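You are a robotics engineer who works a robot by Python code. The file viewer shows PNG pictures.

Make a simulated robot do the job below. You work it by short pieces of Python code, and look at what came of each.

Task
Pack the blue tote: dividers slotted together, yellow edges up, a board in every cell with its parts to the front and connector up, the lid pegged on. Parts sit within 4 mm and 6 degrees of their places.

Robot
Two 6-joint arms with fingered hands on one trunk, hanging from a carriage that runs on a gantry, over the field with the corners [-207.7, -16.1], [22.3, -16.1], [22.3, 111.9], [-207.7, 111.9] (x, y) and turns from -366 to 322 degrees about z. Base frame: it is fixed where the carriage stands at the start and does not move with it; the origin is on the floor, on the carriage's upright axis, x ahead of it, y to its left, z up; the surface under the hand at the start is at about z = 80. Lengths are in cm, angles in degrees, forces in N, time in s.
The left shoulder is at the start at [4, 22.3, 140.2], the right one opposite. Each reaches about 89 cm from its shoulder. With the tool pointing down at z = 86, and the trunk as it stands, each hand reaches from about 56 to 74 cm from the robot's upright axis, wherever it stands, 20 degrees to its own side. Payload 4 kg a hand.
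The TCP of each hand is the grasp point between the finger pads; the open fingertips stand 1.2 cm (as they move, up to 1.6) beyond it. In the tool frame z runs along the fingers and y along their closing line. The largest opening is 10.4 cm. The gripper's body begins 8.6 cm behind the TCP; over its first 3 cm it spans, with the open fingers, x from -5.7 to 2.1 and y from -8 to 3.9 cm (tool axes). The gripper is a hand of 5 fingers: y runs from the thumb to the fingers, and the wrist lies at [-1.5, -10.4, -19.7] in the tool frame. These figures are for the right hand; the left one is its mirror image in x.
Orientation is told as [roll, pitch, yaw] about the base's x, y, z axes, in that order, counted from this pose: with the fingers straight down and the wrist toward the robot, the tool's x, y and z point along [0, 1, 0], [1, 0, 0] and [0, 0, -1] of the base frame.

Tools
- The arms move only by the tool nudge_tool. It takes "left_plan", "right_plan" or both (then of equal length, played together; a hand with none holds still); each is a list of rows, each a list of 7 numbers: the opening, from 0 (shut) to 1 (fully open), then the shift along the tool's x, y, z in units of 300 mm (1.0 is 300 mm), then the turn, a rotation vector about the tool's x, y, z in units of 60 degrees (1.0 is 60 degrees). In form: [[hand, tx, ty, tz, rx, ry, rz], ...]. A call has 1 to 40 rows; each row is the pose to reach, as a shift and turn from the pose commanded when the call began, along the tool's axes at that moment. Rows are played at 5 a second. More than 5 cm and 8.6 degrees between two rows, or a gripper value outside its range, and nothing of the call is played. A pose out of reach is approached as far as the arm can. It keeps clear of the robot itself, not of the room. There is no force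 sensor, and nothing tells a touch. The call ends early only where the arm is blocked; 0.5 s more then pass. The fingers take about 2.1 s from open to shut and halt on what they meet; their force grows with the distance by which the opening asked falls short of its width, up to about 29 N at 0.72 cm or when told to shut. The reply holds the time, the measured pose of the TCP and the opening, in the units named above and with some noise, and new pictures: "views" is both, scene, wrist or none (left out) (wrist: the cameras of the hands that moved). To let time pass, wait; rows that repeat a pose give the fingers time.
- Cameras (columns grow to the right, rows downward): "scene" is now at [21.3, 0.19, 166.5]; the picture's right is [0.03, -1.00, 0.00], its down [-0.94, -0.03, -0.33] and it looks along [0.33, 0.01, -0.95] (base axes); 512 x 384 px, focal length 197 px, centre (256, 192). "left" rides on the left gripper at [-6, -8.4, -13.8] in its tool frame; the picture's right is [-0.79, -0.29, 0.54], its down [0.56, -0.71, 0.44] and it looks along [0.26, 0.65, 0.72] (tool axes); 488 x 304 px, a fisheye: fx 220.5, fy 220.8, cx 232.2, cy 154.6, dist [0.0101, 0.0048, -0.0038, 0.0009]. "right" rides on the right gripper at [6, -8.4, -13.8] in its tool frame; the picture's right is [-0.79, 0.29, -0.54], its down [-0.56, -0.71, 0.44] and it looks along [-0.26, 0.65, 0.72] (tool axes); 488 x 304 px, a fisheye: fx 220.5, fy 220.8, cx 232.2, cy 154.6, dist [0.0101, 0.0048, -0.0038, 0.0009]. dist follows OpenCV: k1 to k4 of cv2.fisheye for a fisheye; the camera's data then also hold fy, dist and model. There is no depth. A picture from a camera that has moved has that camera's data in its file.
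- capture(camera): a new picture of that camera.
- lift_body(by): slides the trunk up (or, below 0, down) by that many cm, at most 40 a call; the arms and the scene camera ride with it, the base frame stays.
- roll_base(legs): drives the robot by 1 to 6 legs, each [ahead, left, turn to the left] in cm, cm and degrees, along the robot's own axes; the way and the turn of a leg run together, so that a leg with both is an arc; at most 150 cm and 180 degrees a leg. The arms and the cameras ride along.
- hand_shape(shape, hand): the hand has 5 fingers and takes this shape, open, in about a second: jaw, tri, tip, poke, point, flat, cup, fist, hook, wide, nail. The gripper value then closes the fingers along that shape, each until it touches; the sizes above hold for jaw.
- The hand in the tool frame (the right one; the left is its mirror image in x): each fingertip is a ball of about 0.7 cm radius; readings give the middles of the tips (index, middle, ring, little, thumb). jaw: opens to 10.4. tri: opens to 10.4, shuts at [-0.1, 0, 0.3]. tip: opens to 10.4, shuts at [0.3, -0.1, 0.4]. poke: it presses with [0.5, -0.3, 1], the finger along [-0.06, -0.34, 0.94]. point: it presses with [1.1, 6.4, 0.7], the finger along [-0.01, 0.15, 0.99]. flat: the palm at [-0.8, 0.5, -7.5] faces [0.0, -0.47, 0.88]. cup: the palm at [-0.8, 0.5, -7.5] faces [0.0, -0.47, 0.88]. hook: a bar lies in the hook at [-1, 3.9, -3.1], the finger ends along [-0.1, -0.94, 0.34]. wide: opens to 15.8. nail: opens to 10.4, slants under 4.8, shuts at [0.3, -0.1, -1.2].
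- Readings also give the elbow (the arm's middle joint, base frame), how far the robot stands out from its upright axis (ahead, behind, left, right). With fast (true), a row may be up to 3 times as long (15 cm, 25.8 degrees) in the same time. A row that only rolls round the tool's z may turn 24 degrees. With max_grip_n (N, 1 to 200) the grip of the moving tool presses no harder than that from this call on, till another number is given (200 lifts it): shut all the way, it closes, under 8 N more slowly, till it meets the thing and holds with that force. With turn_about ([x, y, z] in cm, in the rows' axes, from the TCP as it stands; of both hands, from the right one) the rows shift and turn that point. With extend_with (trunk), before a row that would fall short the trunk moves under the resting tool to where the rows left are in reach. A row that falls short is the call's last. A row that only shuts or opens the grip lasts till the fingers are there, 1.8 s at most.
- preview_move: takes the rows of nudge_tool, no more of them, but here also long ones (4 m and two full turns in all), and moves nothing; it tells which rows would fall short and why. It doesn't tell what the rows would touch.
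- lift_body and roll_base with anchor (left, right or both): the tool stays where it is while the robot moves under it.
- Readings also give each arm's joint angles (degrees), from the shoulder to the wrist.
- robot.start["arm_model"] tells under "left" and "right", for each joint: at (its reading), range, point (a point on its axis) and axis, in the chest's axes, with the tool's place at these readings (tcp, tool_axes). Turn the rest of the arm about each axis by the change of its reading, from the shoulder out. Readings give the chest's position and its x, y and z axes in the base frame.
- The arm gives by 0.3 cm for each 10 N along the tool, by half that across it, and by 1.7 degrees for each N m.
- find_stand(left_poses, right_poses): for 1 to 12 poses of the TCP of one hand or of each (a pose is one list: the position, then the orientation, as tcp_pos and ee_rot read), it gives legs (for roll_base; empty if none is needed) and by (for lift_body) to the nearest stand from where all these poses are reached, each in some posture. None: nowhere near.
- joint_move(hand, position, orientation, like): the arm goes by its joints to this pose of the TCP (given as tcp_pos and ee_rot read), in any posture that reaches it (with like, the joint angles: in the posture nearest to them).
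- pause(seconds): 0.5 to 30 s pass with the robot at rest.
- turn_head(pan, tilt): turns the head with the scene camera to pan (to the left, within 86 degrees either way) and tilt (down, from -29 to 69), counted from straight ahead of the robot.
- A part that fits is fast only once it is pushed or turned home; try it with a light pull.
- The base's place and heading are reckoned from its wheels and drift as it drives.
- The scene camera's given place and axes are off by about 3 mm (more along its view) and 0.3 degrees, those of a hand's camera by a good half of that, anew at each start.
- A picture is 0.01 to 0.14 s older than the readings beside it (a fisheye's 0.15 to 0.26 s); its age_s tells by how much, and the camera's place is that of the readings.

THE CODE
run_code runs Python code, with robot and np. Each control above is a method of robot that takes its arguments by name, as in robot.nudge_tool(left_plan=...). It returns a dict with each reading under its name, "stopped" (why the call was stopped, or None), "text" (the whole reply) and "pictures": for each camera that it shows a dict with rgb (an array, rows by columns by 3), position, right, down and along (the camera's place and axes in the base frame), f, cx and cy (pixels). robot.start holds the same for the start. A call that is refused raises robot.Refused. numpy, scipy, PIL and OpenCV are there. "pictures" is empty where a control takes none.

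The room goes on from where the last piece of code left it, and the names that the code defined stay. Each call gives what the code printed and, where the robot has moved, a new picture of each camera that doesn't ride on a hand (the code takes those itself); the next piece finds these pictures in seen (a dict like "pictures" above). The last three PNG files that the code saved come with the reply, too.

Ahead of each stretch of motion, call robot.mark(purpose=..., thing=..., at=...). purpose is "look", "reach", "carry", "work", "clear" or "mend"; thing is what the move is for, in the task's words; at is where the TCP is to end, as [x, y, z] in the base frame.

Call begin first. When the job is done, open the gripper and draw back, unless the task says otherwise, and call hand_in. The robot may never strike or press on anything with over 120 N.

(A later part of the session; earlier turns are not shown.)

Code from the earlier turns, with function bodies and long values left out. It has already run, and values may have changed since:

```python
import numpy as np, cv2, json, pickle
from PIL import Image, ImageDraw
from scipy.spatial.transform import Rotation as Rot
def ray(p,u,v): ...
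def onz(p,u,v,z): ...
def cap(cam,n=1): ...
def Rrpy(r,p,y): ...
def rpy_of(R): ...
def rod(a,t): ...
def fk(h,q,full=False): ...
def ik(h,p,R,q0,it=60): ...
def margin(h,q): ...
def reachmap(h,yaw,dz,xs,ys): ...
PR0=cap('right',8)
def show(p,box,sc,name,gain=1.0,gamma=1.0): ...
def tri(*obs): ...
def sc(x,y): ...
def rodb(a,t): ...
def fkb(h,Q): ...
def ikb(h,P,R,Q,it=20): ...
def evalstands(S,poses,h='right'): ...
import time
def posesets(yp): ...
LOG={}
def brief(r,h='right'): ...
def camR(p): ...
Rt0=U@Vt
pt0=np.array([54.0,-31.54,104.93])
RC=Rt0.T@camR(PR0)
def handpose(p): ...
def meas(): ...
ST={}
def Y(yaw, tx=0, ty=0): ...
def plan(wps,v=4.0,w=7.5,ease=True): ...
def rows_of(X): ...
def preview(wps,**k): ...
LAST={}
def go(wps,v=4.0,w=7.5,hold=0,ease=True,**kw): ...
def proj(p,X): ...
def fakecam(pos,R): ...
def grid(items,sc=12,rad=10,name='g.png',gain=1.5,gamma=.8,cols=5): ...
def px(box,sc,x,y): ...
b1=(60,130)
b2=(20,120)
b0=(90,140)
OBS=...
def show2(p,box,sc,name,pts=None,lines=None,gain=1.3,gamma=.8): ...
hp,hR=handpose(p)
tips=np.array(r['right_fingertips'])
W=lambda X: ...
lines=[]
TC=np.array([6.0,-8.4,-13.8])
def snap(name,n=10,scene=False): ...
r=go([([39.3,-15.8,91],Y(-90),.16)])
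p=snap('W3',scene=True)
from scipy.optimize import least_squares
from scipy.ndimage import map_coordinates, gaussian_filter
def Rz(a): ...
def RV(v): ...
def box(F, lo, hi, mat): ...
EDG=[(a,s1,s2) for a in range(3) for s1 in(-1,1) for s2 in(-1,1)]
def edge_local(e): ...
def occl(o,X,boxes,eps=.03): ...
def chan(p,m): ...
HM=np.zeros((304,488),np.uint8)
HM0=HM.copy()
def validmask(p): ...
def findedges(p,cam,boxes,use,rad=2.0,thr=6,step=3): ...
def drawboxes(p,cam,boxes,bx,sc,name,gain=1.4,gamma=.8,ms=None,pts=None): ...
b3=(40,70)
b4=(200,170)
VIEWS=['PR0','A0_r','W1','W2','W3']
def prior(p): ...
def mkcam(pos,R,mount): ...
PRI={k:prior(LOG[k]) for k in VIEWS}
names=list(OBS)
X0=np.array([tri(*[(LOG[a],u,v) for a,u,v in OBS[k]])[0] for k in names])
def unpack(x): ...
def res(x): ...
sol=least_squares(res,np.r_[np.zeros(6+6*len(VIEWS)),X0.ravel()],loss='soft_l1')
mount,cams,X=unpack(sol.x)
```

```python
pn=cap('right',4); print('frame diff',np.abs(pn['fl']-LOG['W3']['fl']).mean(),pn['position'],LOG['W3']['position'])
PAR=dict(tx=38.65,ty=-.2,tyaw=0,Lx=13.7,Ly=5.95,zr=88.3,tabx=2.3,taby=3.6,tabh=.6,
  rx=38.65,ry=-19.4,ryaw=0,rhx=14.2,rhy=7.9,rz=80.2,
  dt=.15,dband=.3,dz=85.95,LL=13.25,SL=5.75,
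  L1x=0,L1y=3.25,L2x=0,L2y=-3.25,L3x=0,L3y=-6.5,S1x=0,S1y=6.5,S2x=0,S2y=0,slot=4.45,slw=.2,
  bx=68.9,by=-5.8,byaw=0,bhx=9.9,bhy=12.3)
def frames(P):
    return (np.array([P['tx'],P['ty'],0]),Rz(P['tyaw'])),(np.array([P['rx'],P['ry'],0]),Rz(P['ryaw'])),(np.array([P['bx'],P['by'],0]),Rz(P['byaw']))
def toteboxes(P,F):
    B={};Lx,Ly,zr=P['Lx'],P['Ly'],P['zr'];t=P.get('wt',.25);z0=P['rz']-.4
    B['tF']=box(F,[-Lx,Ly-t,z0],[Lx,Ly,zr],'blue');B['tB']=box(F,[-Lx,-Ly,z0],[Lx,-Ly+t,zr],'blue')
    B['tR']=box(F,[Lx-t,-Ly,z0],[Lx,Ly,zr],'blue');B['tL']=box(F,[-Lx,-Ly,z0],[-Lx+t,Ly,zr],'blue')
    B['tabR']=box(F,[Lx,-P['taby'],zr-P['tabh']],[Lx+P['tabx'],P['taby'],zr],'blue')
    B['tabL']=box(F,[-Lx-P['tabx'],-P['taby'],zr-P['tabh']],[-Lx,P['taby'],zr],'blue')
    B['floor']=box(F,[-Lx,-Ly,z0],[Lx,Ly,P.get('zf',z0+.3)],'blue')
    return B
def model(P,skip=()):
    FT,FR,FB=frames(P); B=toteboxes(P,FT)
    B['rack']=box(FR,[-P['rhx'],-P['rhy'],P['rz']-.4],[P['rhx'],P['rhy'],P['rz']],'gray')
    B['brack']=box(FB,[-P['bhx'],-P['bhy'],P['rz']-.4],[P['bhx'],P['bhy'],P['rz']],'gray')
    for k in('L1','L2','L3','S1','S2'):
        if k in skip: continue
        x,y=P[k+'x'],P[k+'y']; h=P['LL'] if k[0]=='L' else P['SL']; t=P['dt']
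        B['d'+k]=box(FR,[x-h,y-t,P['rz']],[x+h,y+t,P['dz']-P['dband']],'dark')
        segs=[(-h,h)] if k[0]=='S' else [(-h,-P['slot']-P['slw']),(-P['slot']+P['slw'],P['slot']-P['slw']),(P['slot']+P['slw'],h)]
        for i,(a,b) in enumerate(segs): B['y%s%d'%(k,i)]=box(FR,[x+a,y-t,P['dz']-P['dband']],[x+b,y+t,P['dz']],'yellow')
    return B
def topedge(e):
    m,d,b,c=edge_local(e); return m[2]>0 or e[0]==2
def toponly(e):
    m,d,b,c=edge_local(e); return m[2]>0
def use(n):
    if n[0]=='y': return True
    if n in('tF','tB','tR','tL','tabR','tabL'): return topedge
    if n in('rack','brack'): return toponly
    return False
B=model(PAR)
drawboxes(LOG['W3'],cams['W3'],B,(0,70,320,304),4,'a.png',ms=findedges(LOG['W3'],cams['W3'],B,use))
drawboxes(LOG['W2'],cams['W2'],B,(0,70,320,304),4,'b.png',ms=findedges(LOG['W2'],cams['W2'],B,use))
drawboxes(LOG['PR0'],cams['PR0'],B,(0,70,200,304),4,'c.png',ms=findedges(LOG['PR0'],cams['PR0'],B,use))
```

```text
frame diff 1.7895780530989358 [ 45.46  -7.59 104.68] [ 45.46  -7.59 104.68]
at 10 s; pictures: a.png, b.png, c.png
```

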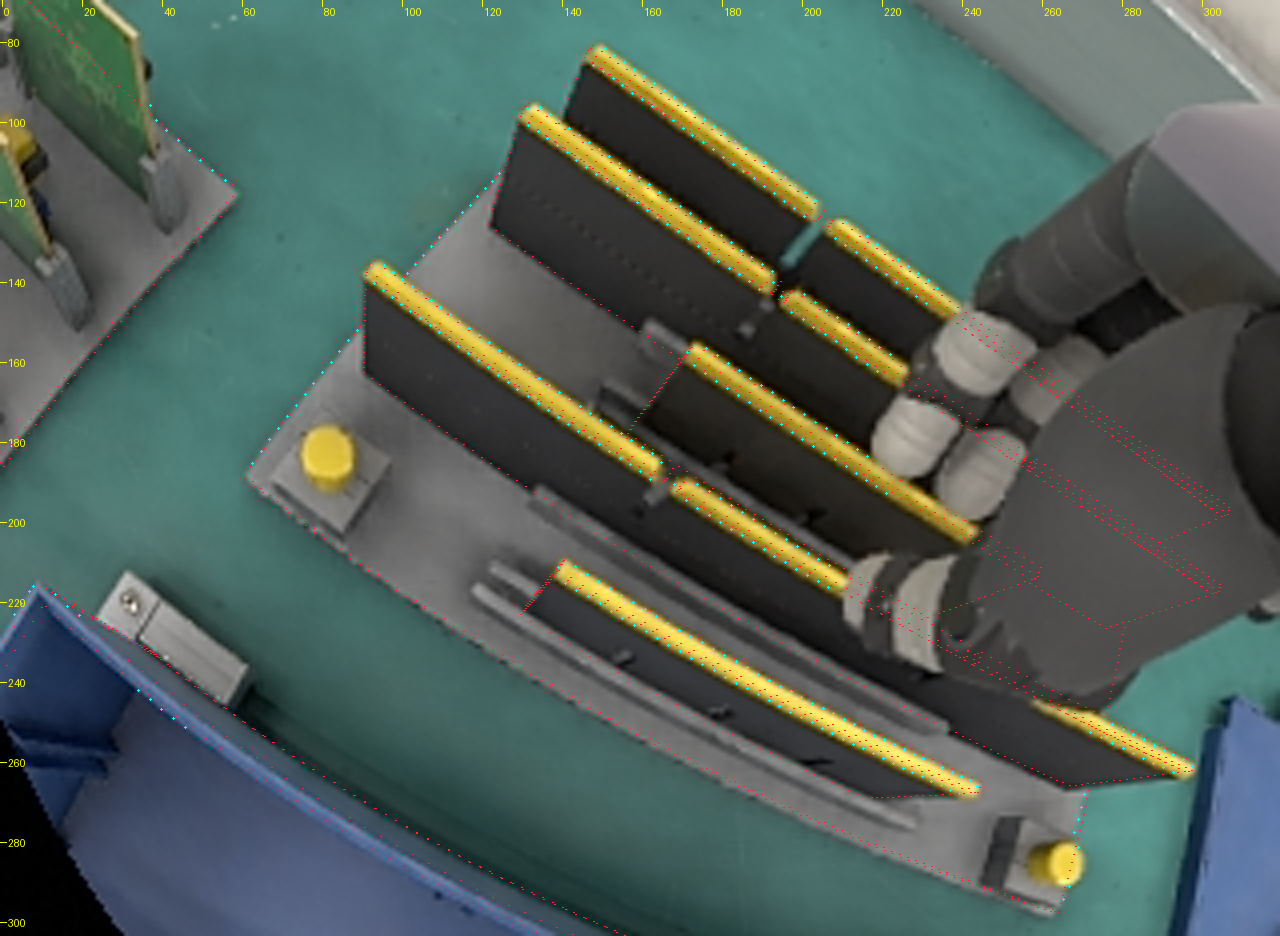

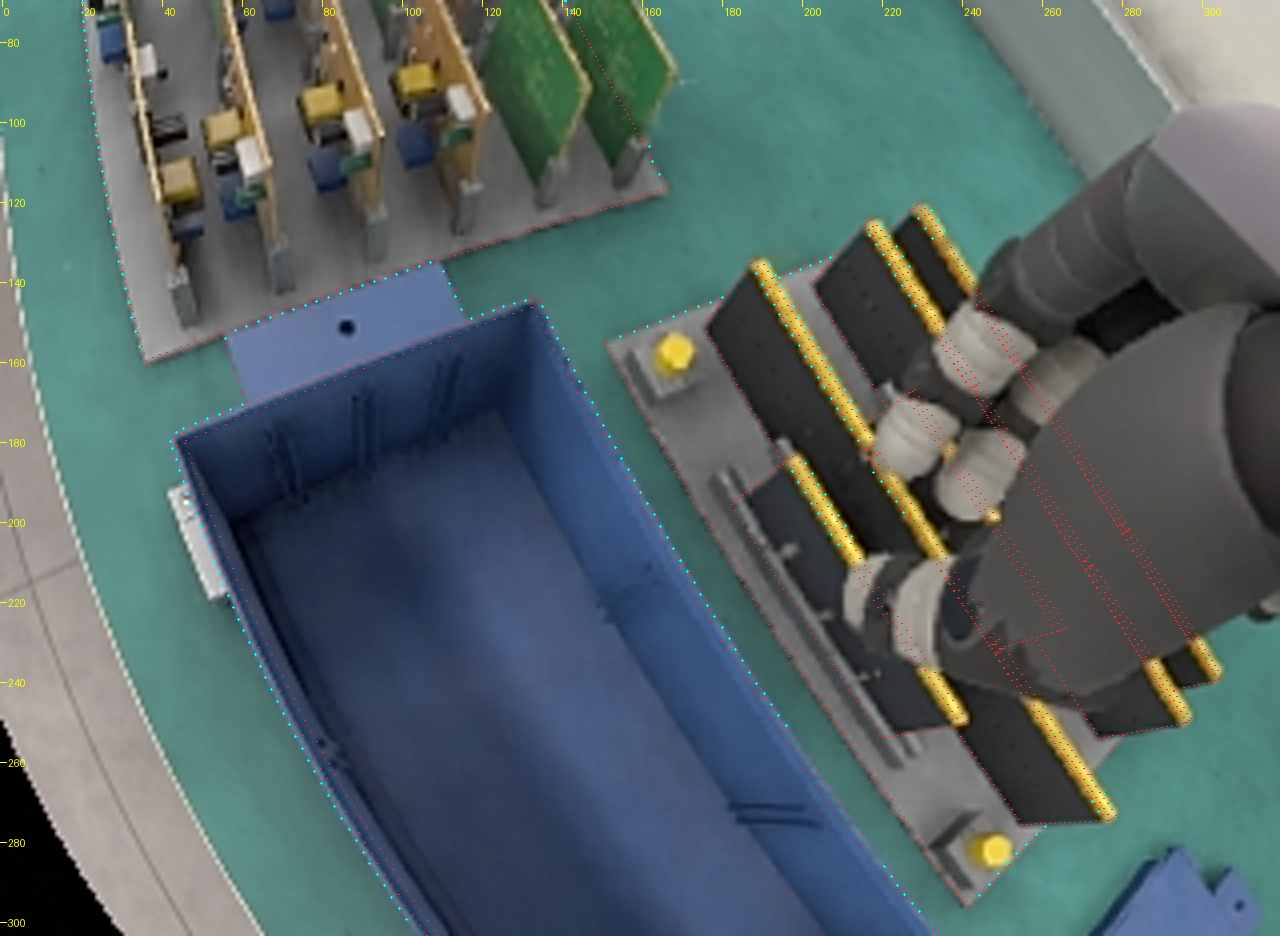

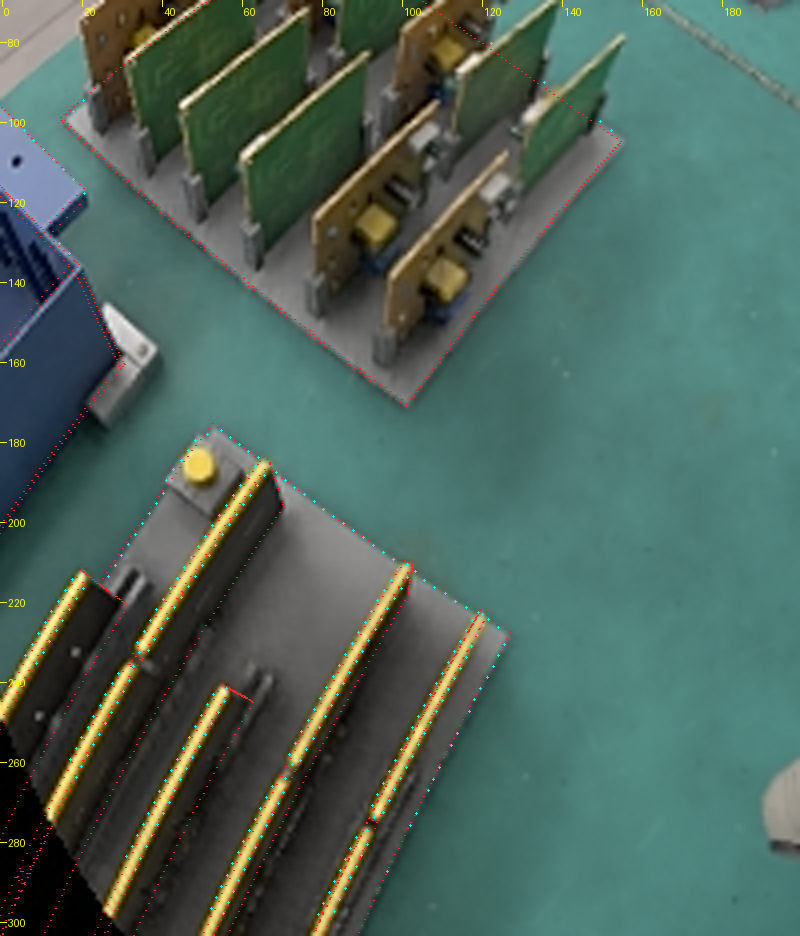

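```python
def outer(n):
    ax,sg={'tF':(1,1),'tB':(1,-1),'tR':(0,1),'tL':(0,-1)}[n]
    def f(e):
        m,d,b,c=edge_local(e); return m[2]>0 and m[ax]==sg
    return f
def use(n):
    if n[0]=='y': return True
    if n in('tF','tB','tR','tL'): return outer(n)
    if n in('tabR','tabL'): return toponly
    if n in('rack','brack'): return toponly
    return False
def packms(ms):
    D={}
    for n,loc,uv,N in ms: D.setdefault(n,[]).append(np.r_[loc,uv,N])
    return {n:np.array(v) for n,v in D.items()}
def edgeres(cam,B,D):
    Xs=[];Ms=[]
    for n,A in D.items():
        c,R,h,m=B[n]; Xs.append(c+(A[:,:3]*h)@R.T); Ms.append(A[:,3:])
    if not Xs: return np.zeros(0)
    Xs=np.vstack(Xs);Ms=np.vstack(Ms)
    return ((proj(cam,Xs)-Ms[:,:2])*Ms[:,2:]).sum(1)
POSE={k:np.array(sol.x[6+6*i:12+6*i]) for i,k in enumerate(VIEWS)}; MOUNT=mount.copy(); PTS=dict(zip(names,X))
def camof(k,d=None,mt=None):
    d=POSE[k] if d is None else d
    return mkcam(PRI[k][0]+d[:3],RV(d[3:])@PRI[k][1],MOUNT if mt is None else mt)
def handof(k): return PRI[k][0]+POSE[k][:3],RV(POSE[k][3:])@PRI[k][1]
SIG={'PR0':np.r_[.4,.4,.1,.2,.2,.5],'up_r':np.r_[.4,.4,.1,.2,.2,.5]}
def BA(views,free,modelf,iters=3,rad=2.0,sig=.6,usepts=True):
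    global MOUNT
    for it in range(iters):
        DD={k:packms(findedges(LOG[k],camof(k),modelf(PAR,k),use,rad=rad if it<iters-1 else 1.5)) for k in views}
        pn=[n for n in PTS if sum(a in views for a,u,v in OBS[n])>=2] if usepts else []
        x0=np.r_[MOUNT,np.concatenate([POSE[k] for k in views]),[PAR[f] for f in free],np.concatenate([PTS[n] for n in pn]) if pn else []]
        nv=6+6*len(views); p0=np.array([PAR[f] for f in free])
        def res(x,det=False):
            P=dict(PAR); P.update(zip(free,x[nv:nv+len(free)])); r=[x[:6]/np.r_[[.17]*3,[.2]*3],(x[nv:nv+len(free)]-p0)/1.0]; C={}; info={}
            for i,k in enumerate(views):
                d=x[6+6*i:12+6*i]; r.append(d/SIG.get(k,np.r_[[.09]*3,[.2]*3])); C[k]=camof(k,d,x[:6])
                e=edgeres(C[k],modelf(P,k),DD[k]); info[k]=(len(e),round(float(np.median(np.abs(e))),2)); r.append(sig**-1*e/(1+(e/.5)**2)**.25)
            for n,Xk in zip(pn,x[nv+len(free):].reshape(-1,3)):
                for a,u,v in OBS[n]:
                    if a in C: r.append((proj(C[a],Xk)[0]-[u,v])/.4)
            return info if det else np.concatenate(r)
        s=least_squares(res,x0,max_nfev=8); x=s.x
        MOUNT=x[:6].copy()
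        for i,k in enumerate(views): POSE[k]=x[6+6*i:12+6*i].copy()
        PAR.update(zip(free,map(float,x[nv:nv+len(free)])))
        for n,Xk in zip(pn,x[nv+len(free):].reshape(-1,3)): PTS[n]=Xk
    sd=np.sqrt(np.diag(np.linalg.inv(s.jac.T@s.jac)))
    print(res(x,True)); print('mount',MOUNT,'+-',sd[:6])
    for k in views: print(k,POSE[k])
    print(', '.join('%s %.2f(%.2f)'%(f,PAR[f],e) for f,e in zip(free,sd[nv:])))
t=time.time()
FREE=[k for k in PAR if k not in('tabh','S1x')]
BA(VIEWS,FREE,lambda P,k:model(P),iters=4,rad=2.5); print(time.time()-t)
for k in PTS: print(k,PTS[k],end='; ')
B=model(PAR)
for k,nm in(('W3','a.png'),('W2','b.png'),('W1','c.png')):
    drawboxes(LOG[k],camof(k),B,(0,100,320,304),4,nm,ms=findedges(LOG[k],camof(k),B,use))
```

```text
{'PR0': (300, 0.11), 'A0_r': (49, 0.19), 'W1': (135, 0.14), 'W2': (264, 0.09), 'W3': (403, 0.11)}
mount [-0.07 -0.13 -0.   -0.03 -0.1  -0.03] +- [0.09 0.09 0.16 0.13 0.12 0.14]
PR0 [-0.13 -0.04 -0.04 -0.08  0.1  -0.45]
A0_r [ 0.03 -0.02 -0.03 -0.1  -0.   -0.25]
W1 [-0.07 -0.06 -0.01  0.04 -0.1  -0.35]
W2 [ 0.08  0.11  0.12 -0.03 -0.17  0.52]
W3 [-0.03 -0.02 -0.05  0.12 -0.02  0.23]
tx 38.72(0.71), ty -0.11(0.10), tyaw -0.25(0.20), Lx 13.79(0.71), Ly 6.07(0.04), zr 88.23(0.23), tabx 2.20(0.02), taby 3.58(0.04), rx 38.73(0.12), ry -19.36(0.15), ryaw -0.25(0.20), rhx 14.12(0.09), rhy 7.87(0.05), rz 80.23(0.25), dt 0.17(0.01), dband 0.48(0.02), dz 86.21(0.22), LL 13.06(0.09), SL 5.64(0.05), L1x 0.01(0.05), L1y 3.29(0.04), L2x 0.00(0.06), L2y -3.17(0.04), L3x -0.02(0.06), L3y -6.40(0.05), S1y 6.52(0.05), S2x 0.04(0.06), S2y 0.05(0.03), slot 4.53(0.06), slw 0.28(0.02), bx 69.04(0.72), by -5.76(0.14), byaw -0.21(0.25), bhx 10.08(0.72), bhy 12.32(0.07)
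31.509812831878662
hole [53.61 -0.21 88.22]; cFR [52.27  5.75 88.49]; cBR [52.37 -6.14 88.21]; tabF [54.53  3.39 88.56]; tabB [54.72 -3.83 88.05]; peg1 [ 50.71 -12.86  82.64]; rk1 [59.29  6.61 79.59]; dk1 [ 52.86 -11.53  80.07]; L1 [ 51.85 -16.1   85.99]; L2 [ 51.86 -22.55  86.02]; L3 [ 51.85 -25.8   85.97]; S1 [ 44.45 -12.82  86.12]; S1b [ 32.89 -12.96  85.85]; L1b [ 25.36 -16.2   85.84]; peg2 [ 26.71 -12.78  82.55]; rk2 [ 59.02 -18.07  79.93];
at 10 s; pictures: a.png, b.png, c.png
```

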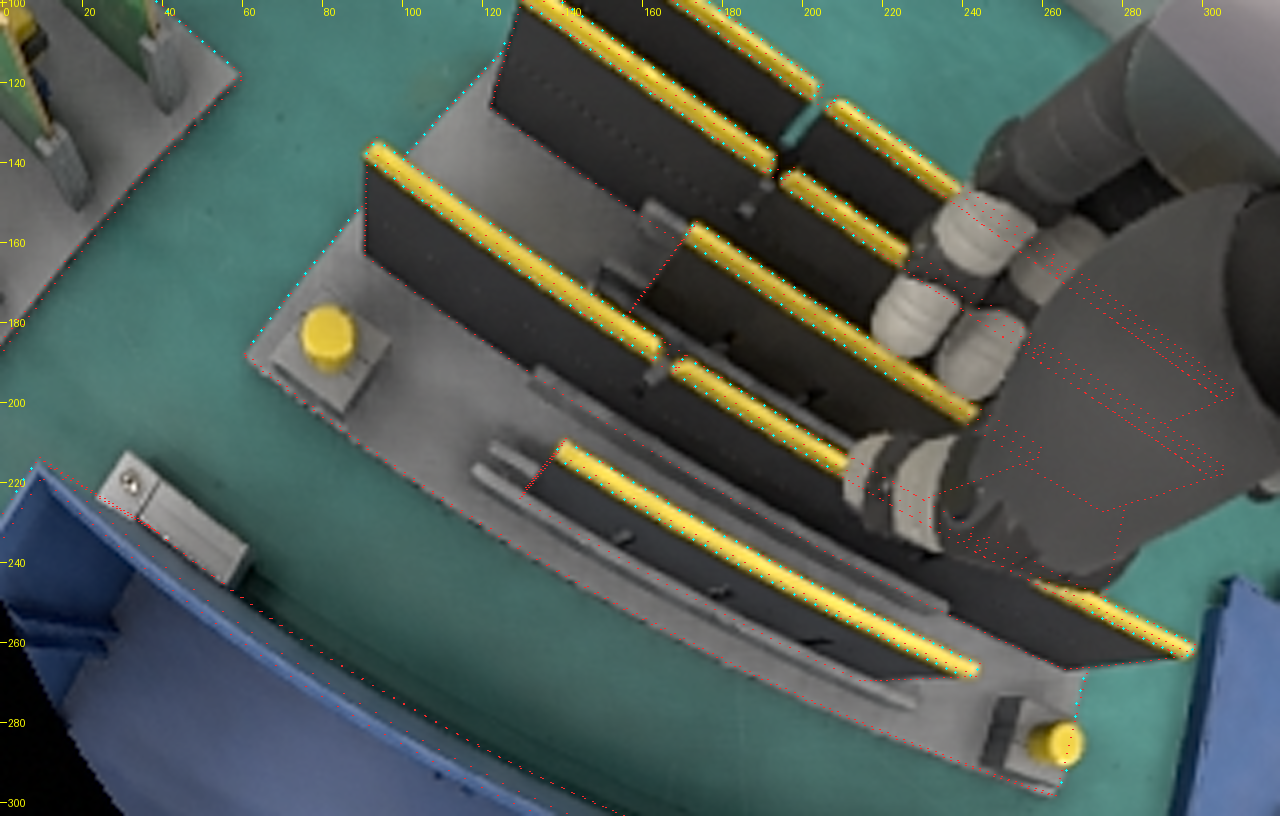

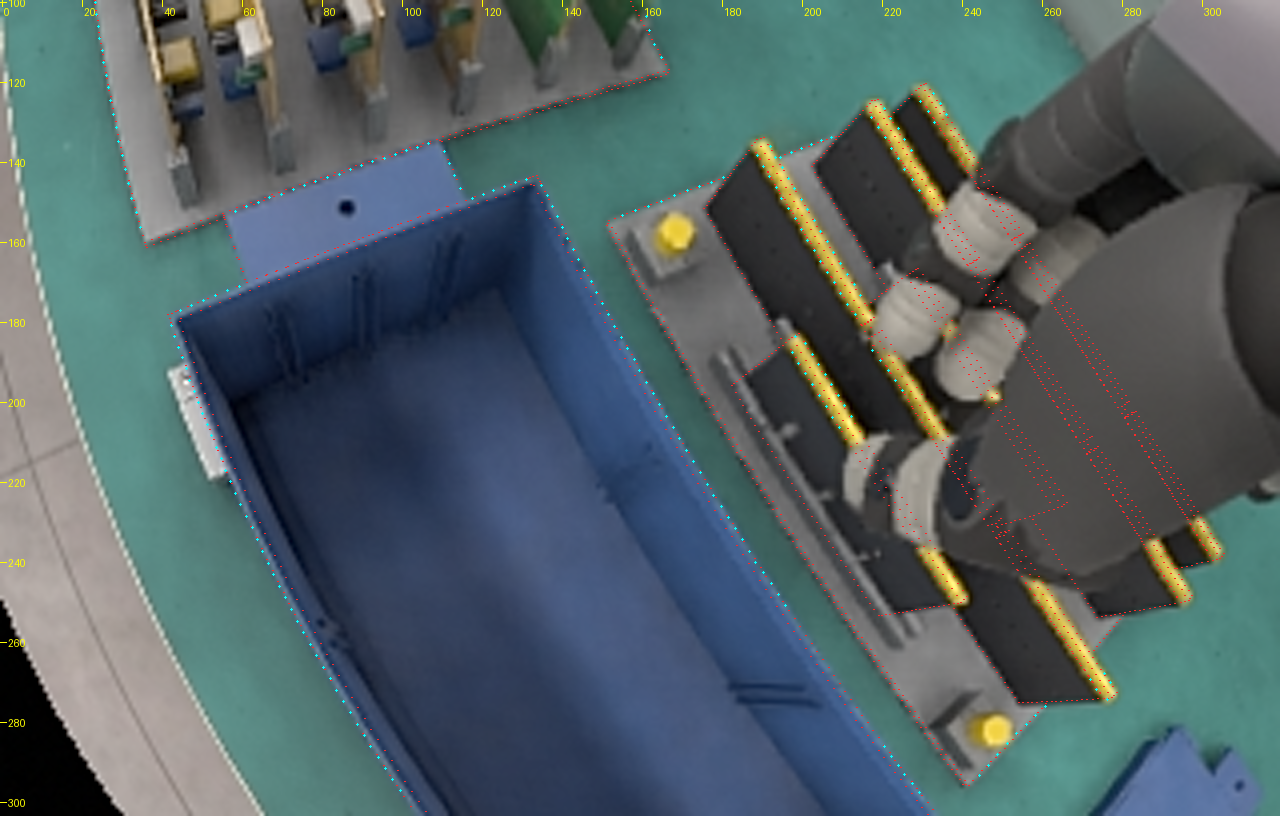

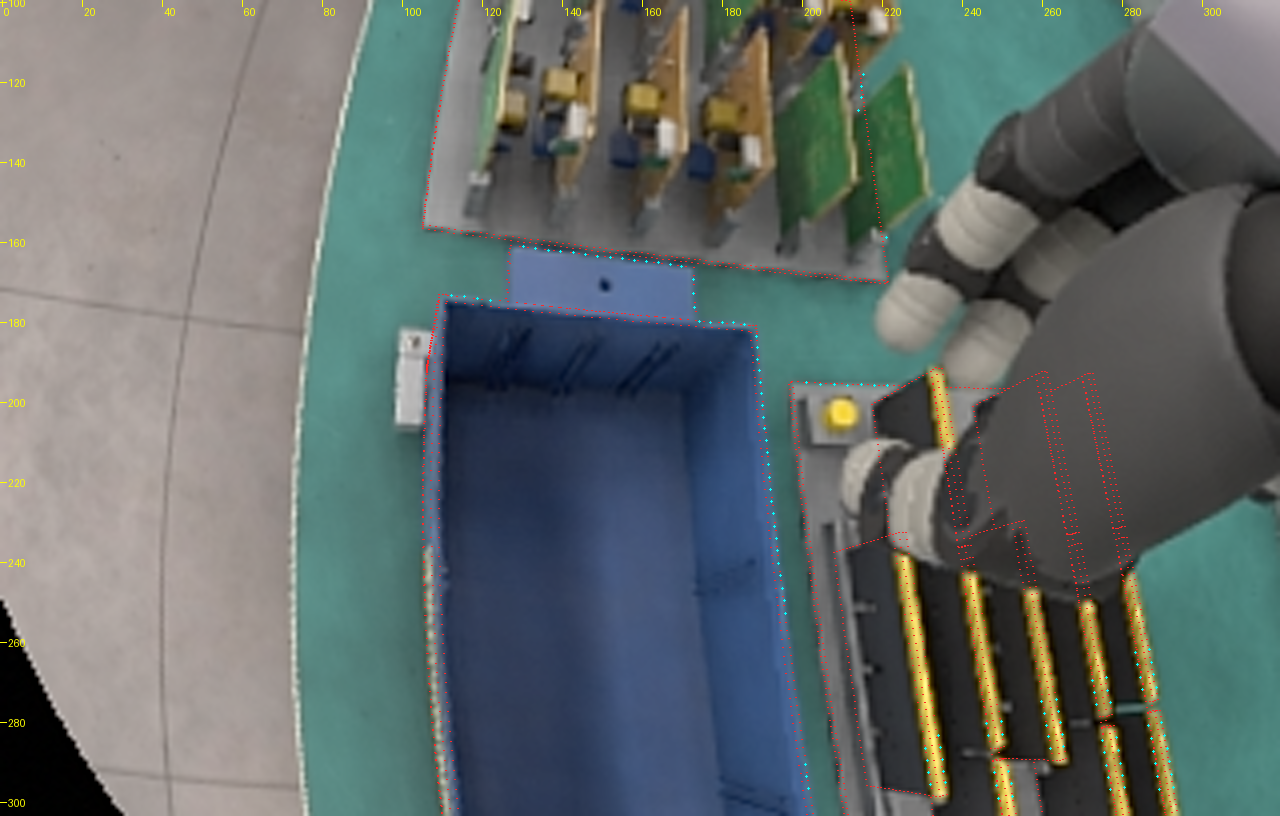

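```python
r=robot.pause(seconds=.5); LAST['r']=r; brief(r)
p=snap('W3b'); print(handpose(p)[0],rpy_of(handpose(p)[1]))
def register(k,B,rad=2.5,iters=3,sig=None,d0=None,usef=None,verbose=True):
    p=LOG[k]; PRI[k]=prior(p); POSE[k]=np.zeros(6) if d0 is None else np.array(d0,float)
    sg=np.r_[[.12]*3,[.3]*3] if sig is None else np.array(sig); dref=POSE[k].copy()
    for it in range(iters):
        D=packms(findedges(p,camof(k),B,usef or use,rad=rad if it<iters-1 else 1.5))
        def res(d):
            e=edgeres(camof(k,d),B,D); return np.r_[(d-dref)/sg,e/.6/(1+(e/.5)**2)**.25]
        s=least_squares(res,POSE[k]); POSE[k]=s.x
    e=edgeres(camof(k),B,D); hp,hR=handof(k)
    if verbose: print(k,'n',len(e),'med %.2f'%np.median(np.abs(e)),'hand',hp,rpy_of(hR),'| minus cmd',hp-p['cmd'][0],np.degrees(Rot.from_matrix(hR@p['cmd'][1].T).as_rotvec()))
    return hp,hR
print('W3',handof('W3')[0],rpy_of(handof('W3')[1]))
register('W3b',model(PAR))
a=LOG['W3']['fl'].mean(2).astype(np.float32);b=p['fl'].mean(2).astype(np.float32)
print(cv2.phaseCorrelate(a[80:240,60:210],b[80:240,60:210]))
```

```text
t 10.9 stopped None pos [39.45, -15.96, 90.84] rot [0.2, -0.3, -90.0] gap 1.56 base [1.75, 35.0, 0.6] chest [1.91, 34.63, 149.93]
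[ 39.49 -15.99  90.86] [  0.25  -0.16 -90.02]
W3 [ 39.4  -15.95  90.85] [  0.19   0.02 -89.84]
W3b n 414 med 0.12 hand [ 39.41 -16.13  90.71] [  0.27  -0.07 -90.47] | minus cmd [ 0.11 -0.33 -0.29] [-0.07 -0.27 -0.47]
((-0.9684751572004586, 1.1717217763640235), 0.8646944869359334)
at 11 s; pictures: scene
```

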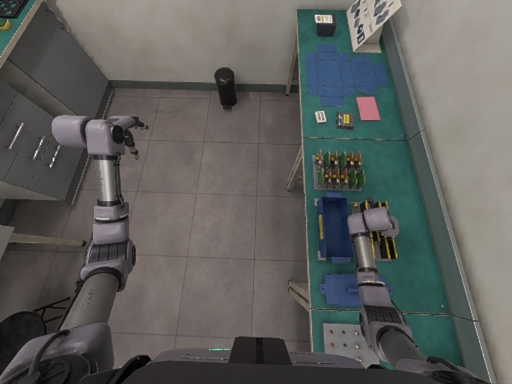

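```python
for k in('W2','W3','A0_r'): SIG[k]=np.r_[.3,.3,.3,.5,.5,1.]
LOG['A1_r']['tcp']=(np.array([55.94,3.42,114.96]),Rrpy(0,0,.3)); LOG['A1_r']['cmd']=LOG['A0_r']['cmd']
register('A1_r',model(PAR)); register('up_r',model(PAR),d0=POSE['PR0'])
VIEWS=['PR0','up_r','A0_r','A1_r','W1','W2','W3','W3b']
FREE=[k for k in PAR if k not in('tabh','S1x','bhx')]
BA(VIEWS,FREE,lambda P,k:model(P),iters=2,rad=1.5)
def toT(X): F=frames(PAR)[0]; return (np.array(X)-F[0])@F[1]
def frT(X): F=frames(PAR)[0]; return np.array(X)@F[1].T+F[0]
def rect(k,o,ex,ey,a,b,res=.02,cam=None,gain=2.,gamma=.9,name=None,tick=1.,ch=None):
    """resample picture k onto the plane o+s*ex+t*ey, s in a, t in b (t up)"""
    s=np.arange(a[0],a[1],res); t=np.arange(b[1],b[0],-res); S,T=np.meshgrid(s,t)
    X=np.array(o)+S[...,None]*np.array(ex)+T[...,None]*np.array(ey)
    U=proj(cam or camof(k),X.reshape(-1,3)).reshape(*S.shape,2).astype(np.float32)
    I=cv2.remap(LOG[k]['fl'].astype(np.float32),U[...,0],U[...,1],cv2.INTER_CUBIC)
    im=Image.fromarray((255*np.clip(I*gain/255,0,1)**gamma).astype(np.uint8)); d=ImageDraw.Draw(im)
    for v in np.arange(np.ceil(a[0]/tick)*tick,a[1],tick): x=(v-a[0])/res; d.line([x,0,x,8],fill=(255,255,0)); d.line([x,len(t)-8,x,len(t)],fill=(255,255,0)); d.text((x+2,8),'%g'%v,fill=(255,255,0))
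    for v in np.arange(np.ceil(b[0]/tick)*tick,b[1],tick): y=(b[1]-v)/res; d.line([0,y,8,y],fill=(255,255,0)); d.text((10,y-5),'%g'%v,fill=(255,255,0))
    d.text((len(s)-60,22),k,fill=(255,255,255))
    if name: im.save(name)
    return im,I,s,t
def vst(ims,name,horiz=False):
    A=[np.array(i) for i in ims]
    if horiz: h=max(a.shape[0] for a in A); A=[np.pad(a,((0,h-a.shape[0]),(0,4),(0,0))) for a in A]; Image.fromarray(np.hstack(A)).save(name)
    else: w=max(a.shape[1] for a in A); A=[np.pad(a,((0,4),(0,w-a.shape[1]),(0,0))) for a in A]; Image.fromarray(np.vstack(A)).save(name)
FT=frames(PAR)[0]; ex,ey,ez=FT[1].T
vst([rect(k,frT([PAR['Lx']-.55,0,0]),-ey,ez,(-7,7),(79.5,89),gain=3)[0] for k in('W1','W2','W3b')],'a.png')
vst([rect(k,frT([0,-PAR['Ly']+.5,0]),-ex,ez,(-14,10),(79.5,89),gain=2.2)[0] for k in('W1','W2')],'b.png')
```

```text
A1_r n 48 med 0.09 hand [ 56.01   3.41 115.02] [ 0.17  0.03 -0.04] | minus cmd [ 0.   -0.   -0.06] [ 0.1  -0.02 -0.3 ]
up_r n 277 med 0.30 hand [ 53.89 -31.69 114.92] [-0.07 -0.09 -0.44] | minus cmd [-0.11 -0.15 -0.01] [-0.06 -0.09 -0.44]
{'PR0': (298, 0.11), 'up_r': (281, 0.26), 'A0_r': (52, 0.12), 'A1_r': (48, 0.06), 'W1': (136, 0.17), 'W2': (266, 0.09), 'W3': (406, 0.13), 'W3b': (413, 0.12)}
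mount [ 0.02 -0.03  0.   -0.08 -0.1   0.1 ] +- [0.09 0.09 0.16 0.13 0.12 0.14]
PR0 [-0.01  0.13 -0.01 -0.02  0.07 -0.06]
up_r [ 0.08 -0.04 -0.03  0.06 -0.04 -0.04]
A0_r [ 0.02  0.04 -0.12 -0.34 -0.02 -0.06]
A1_r [ 0.02  0.03 -0.01  0.06 -0.   -0.03]
W1 [-0.07 -0.04  0.06 -0.05 -0.03 -0.02]
W2 [ 0.06  0.19  0.24 -0.07 -0.11  0.91]
W3 [-0.01  0.17  0.11  0.2  -0.01  0.66]
W3b [ 0.03 -0.02 -0.04  0.1  -0.08 -0.06]
tx 38.73(0.71), ty -0.04(0.09), tyaw 0.01(0.21), Lx 13.81(0.71), Ly 6.05(0.04), zr 88.43(0.22), tabx 2.18(0.02), taby 3.57(0.04), rx 38.91(0.11), ry -19.14(0.12), ryaw 0.04(0.19), rhx 14.04(0.07), rhy 7.83(0.04), rz 80.53(0.23), dt 0.18(0.00), dband 0.45(0.02), dz 86.46(0.21), LL 12.97(0.08), SL 5.60(0.04), L1x 0.02(0.04), L1y 3.25(0.03), L2x 0.02(0.05), L2y -3.17(0.03), L3x 0.01(0.05), L3y -6.38(0.04), S1y 6.46(0.04), S2x 0.03(0.04), S2y 0.03(0.03), slot 4.49(0.05), slw 0.28(0.02), bx 68.90(0.21), by -5.49(0.14), byaw 0.04(0.25), bhy 12.24(0.06)
at 11 s; pictures: a.png, b.png
```

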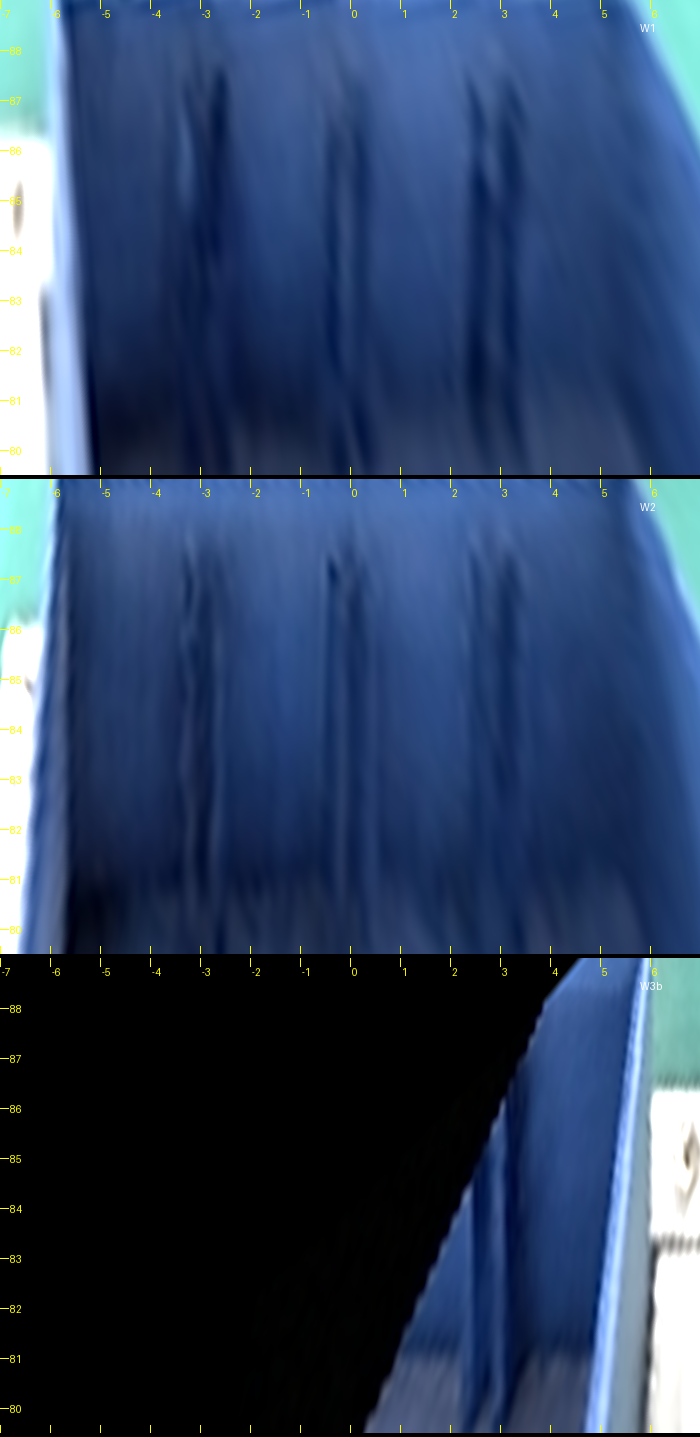

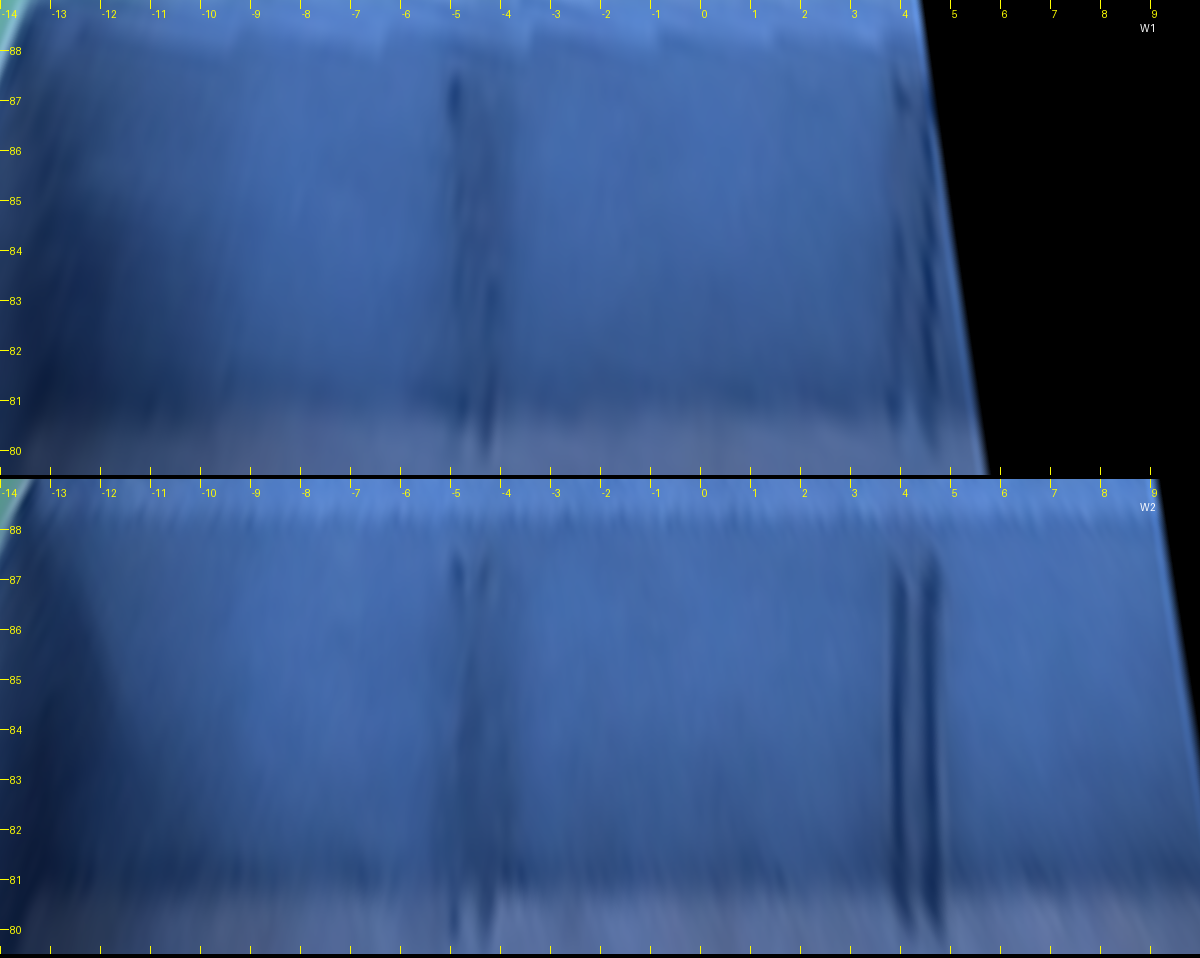

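```python
PAR['Lx']=PAR['tx']+PAR['Lx']-38.89; PAR['tx']=38.89
hp,hR=handof('W3b'); print(hp,rpy_of(hR))
OFF={'p':hp-ST['p'],'R':hR@ST['R'].T}
def setoff(k):
    hp,hR=handof(k); c=LOG[k]['cmd']; OFF['p']=hp-c[0]; OFF['R']=hR@c[1].T
def W(pos,R,g=None,*a): return (np.array(pos,float)-OFF['p'],OFF['R'].T@R,g,*a)
p=LOG['W3b']
drawboxes(p,camof('W3b'),{},(195,150,275,245),10,'a.png',pts=hp+p['tips']@hR.T)
y1=PAR['ry']+PAR['L1y']; print(y1)
robot.mark(purpose='reach',thing='long divider',at=[38.9,y1,85.9])
r=go([W([39.0,y1-.03,88.3],Y(-90)),W([39.0,y1-.03,85.9],Y(-90))],v=2.5,hold=1)
p=snap('G1'); register('G1',model(PAR))
drawboxes(p,camof('G1'),model(PAR),(40,100,360,304),4,'b.png',pts=handof('G1')[0]+p['tips']@handof('G1')[1].T)
```

```text
[ 39.44 -15.94  90.86] [  0.23  -0.05 -90.06]
-15.897011053570644
t 12.1 rows 4 stopped None | at [ 38.83 -15.65  85.89] [  0.12  -0.17 -90.04] err [-0.02  0.14 -0.15] [-0.22 -0.35 -0.1 ] gap 1.56 chest 150.08
G1 n 396 med 0.19 hand [ 38.81 -15.76  85.84] [  0.23  -0.19 -89.86] | minus cmd [-0.05  0.03 -0.2 ] [-0.24 -0.45  0.07]
at 12 s; pictures: scene, a.png, b.png
```

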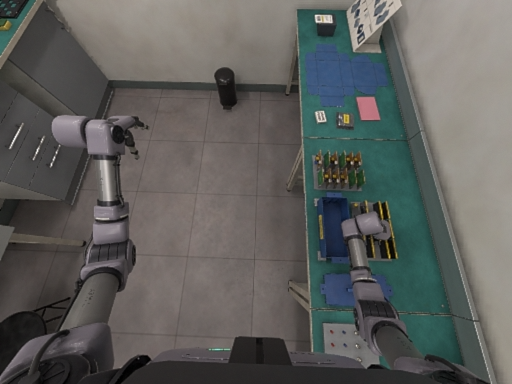

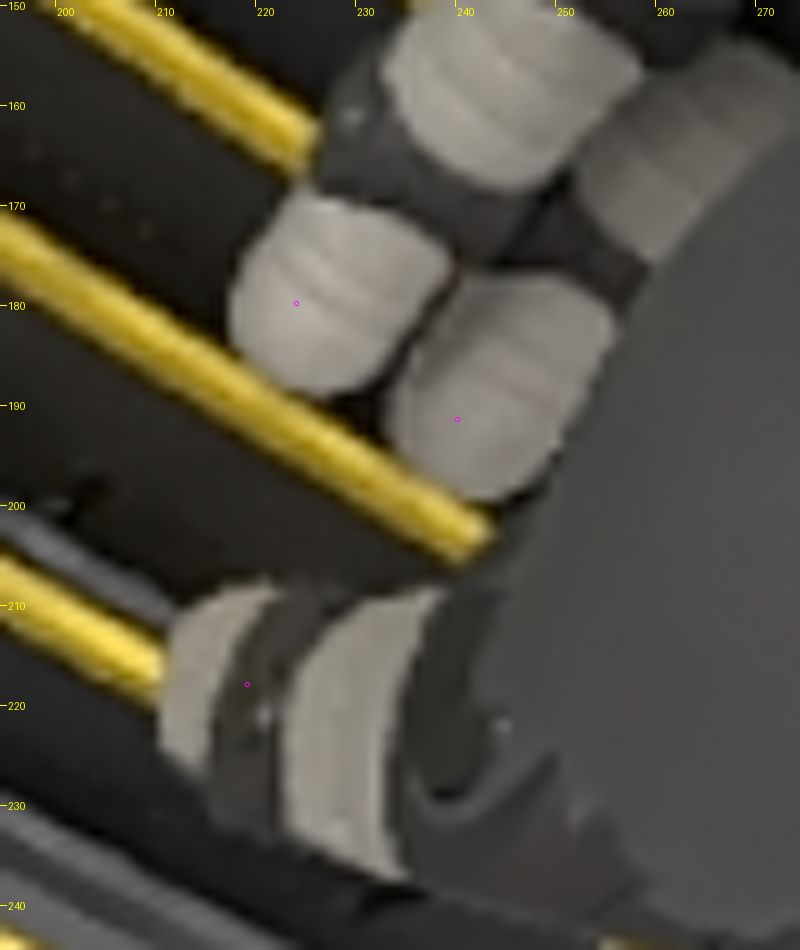

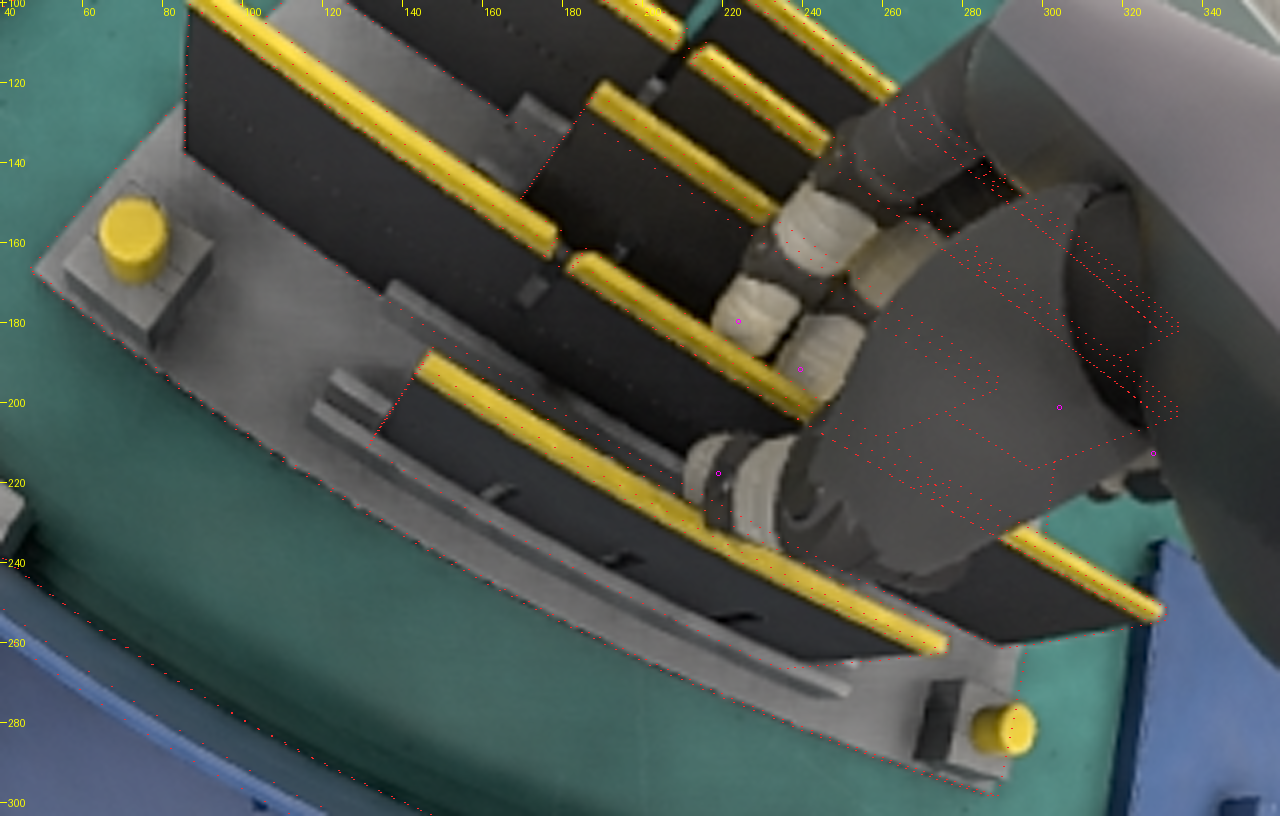

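```python
r=go([(ST['p']+[0.05,-.17,0],ST['R'],0.0)],hold=3,max_grip_n=18)
print(r['right_fingertips'])
p=snap('G2'); register('G2',model(PAR,skip=('L1',)))
drawboxes(p,camof('G2'),model(PAR),(40,80,360,304),4,'b.png',pts=handof('G2')[0]+p['tips']@handof('G2')[1].T)
```

```text
t 13.4 rows 4 stopped None | at [ 38.95 -16.1   85.78] [  0.1   -0.24 -90.  ] err [ 0.05 -0.14 -0.26] [-0.3  -0.33 -0.06] gap 0.0 chest 150.08
[[0.66, 0.47, 0.45], [-0.93, 0.45, 0.38], [-2.58, -0.66, -5.94], [-4.12, -1.0, -6.5], [-0.1, -0.69, 0.25]]
G2 n 287 med 0.22 hand [ 38.9  -15.96  85.96] [ -0.02   0.04 -90.08] | minus cmd [-0.01  0.   -0.08] [-0.01 -0.21 -0.14]
at 13 s; pictures: scene, b.png
```

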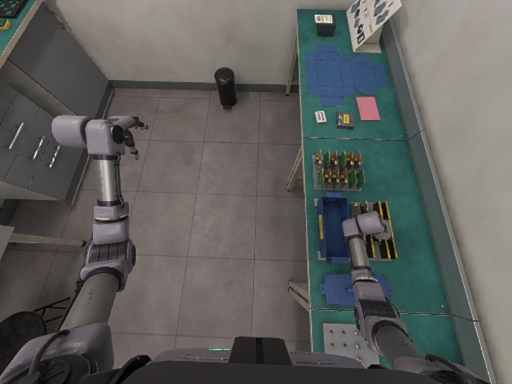

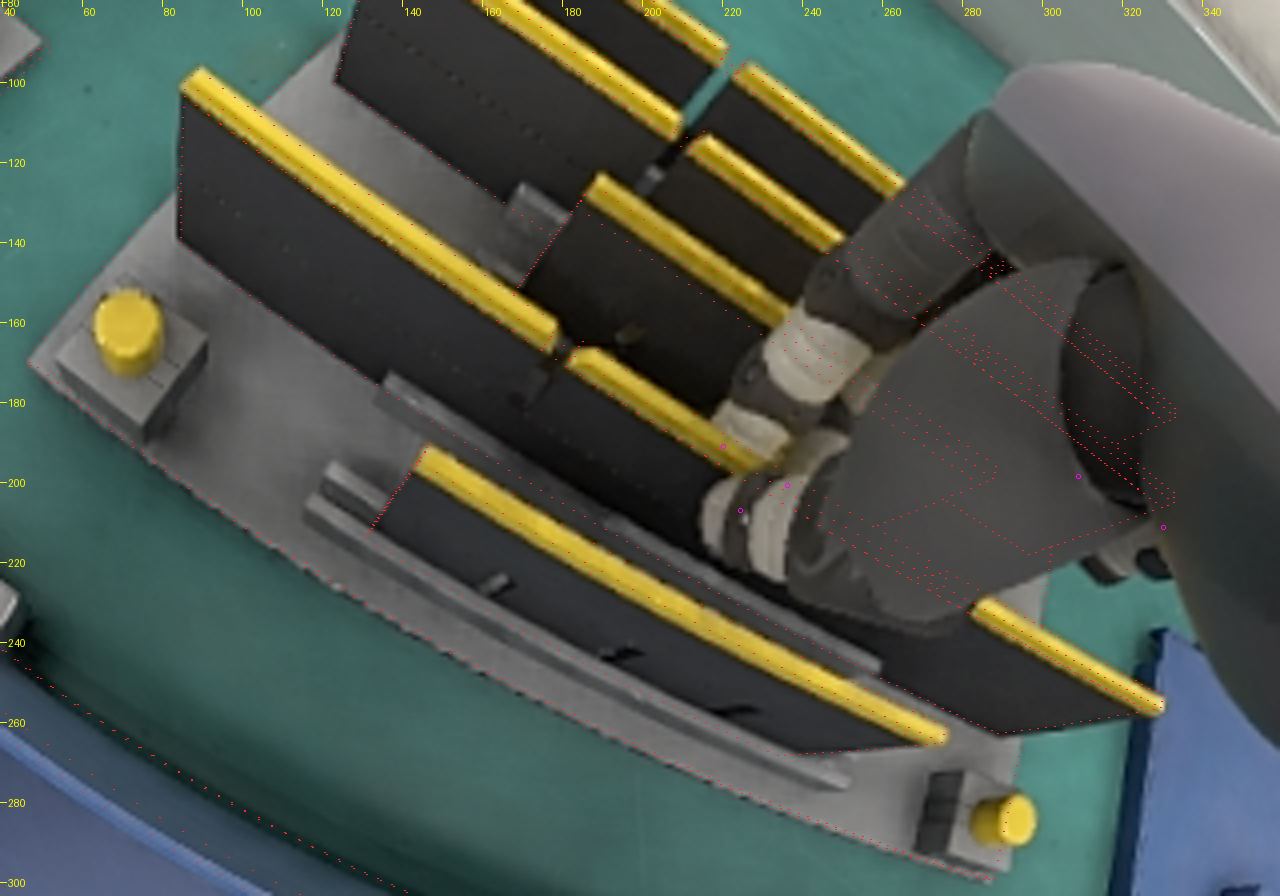

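```python
robot.mark(purpose='carry',thing='long divider',at=[38.9,0,86])
p0=ST['p'].copy()
r=go([(p0+[0,0,2.5],ST['R'],None,1.5),(p0+[0,0,9],ST['R'],None,3)],hold=2)
print(r['right_fingertips'])
p=snap('G3'); register('G3',model(PAR,skip=('L1',)))
def divboxes(F,kind,P=PAR,H=None,nm='h'):
    # F: frame at the middle of the top edge, x along, z up
    B={};h=P['LL'] if kind=='L' else P['SL'];t=P['dt'];H=H or P['dz']-P['rz']
    B['d'+nm]=box(F,[-h,-t*.8,-H],[h,t*.8,-P['dband']],'dark')
    segs=[(-h,h)] if kind=='S' else [(-h,-P['slot']-P['slw']),(-P['slot']+P['slw'],P['slot']-P['slw']),(P['slot']+P['slw'],h)]
    for i,(a,b) in enumerate(segs): B['y%s%d'%(nm,i)]=box(F,[a,-t,-P['dband']],[b,t,0],'yellow')
    return B
FR=frames(PAR)[1]; Fd=(FR[0]+FR[1]@[PAR['L1x'],PAR['L1y'],PAR['dz']],FR[1])
hp,hR=handof('G2'); INH=(hR.T@(Fd[0]-hp),hR.T@Fd[1]); print(INH)
hp,hR=handof('G3'); B=model(PAR,skip=('L1',)); B.update(divboxes((hp+hR@INH[0],hR@INH[1]),'L'))
drawboxes(p,camof('G3'),B,(40,80,360,304),4,'b.png')
```

```text
t 15.1 rows 7 stopped None | at [ 38.91 -15.96  95.12] [  0.12  -0.09 -89.92] err [ 0.   -0.    0.08] [-0.14 -0.34  0.01] gap 0.0 chest 150.08
[[0.66, 0.47, 0.45], [-0.93, 0.45, 0.38], [-2.74, -0.5, -6.6], [-4.33, -0.84, -7.01], [0.0, -0.72, 0.22]]
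G3 n 213 med 0.12 hand [ 38.9  -15.97  95.13] [ -0.01   0.13 -89.99] | minus cmd [-0.01 -0.01  0.09] [ 0.07 -0.21 -0.05]
(array([ 0.03, -0.06, -0.5 ]), array([[ 1., -0., -0.],
       [-0., -1., -0.],
       [-0.,  0., -1.]]))
at 15 s; pictures: scene, b.png
```

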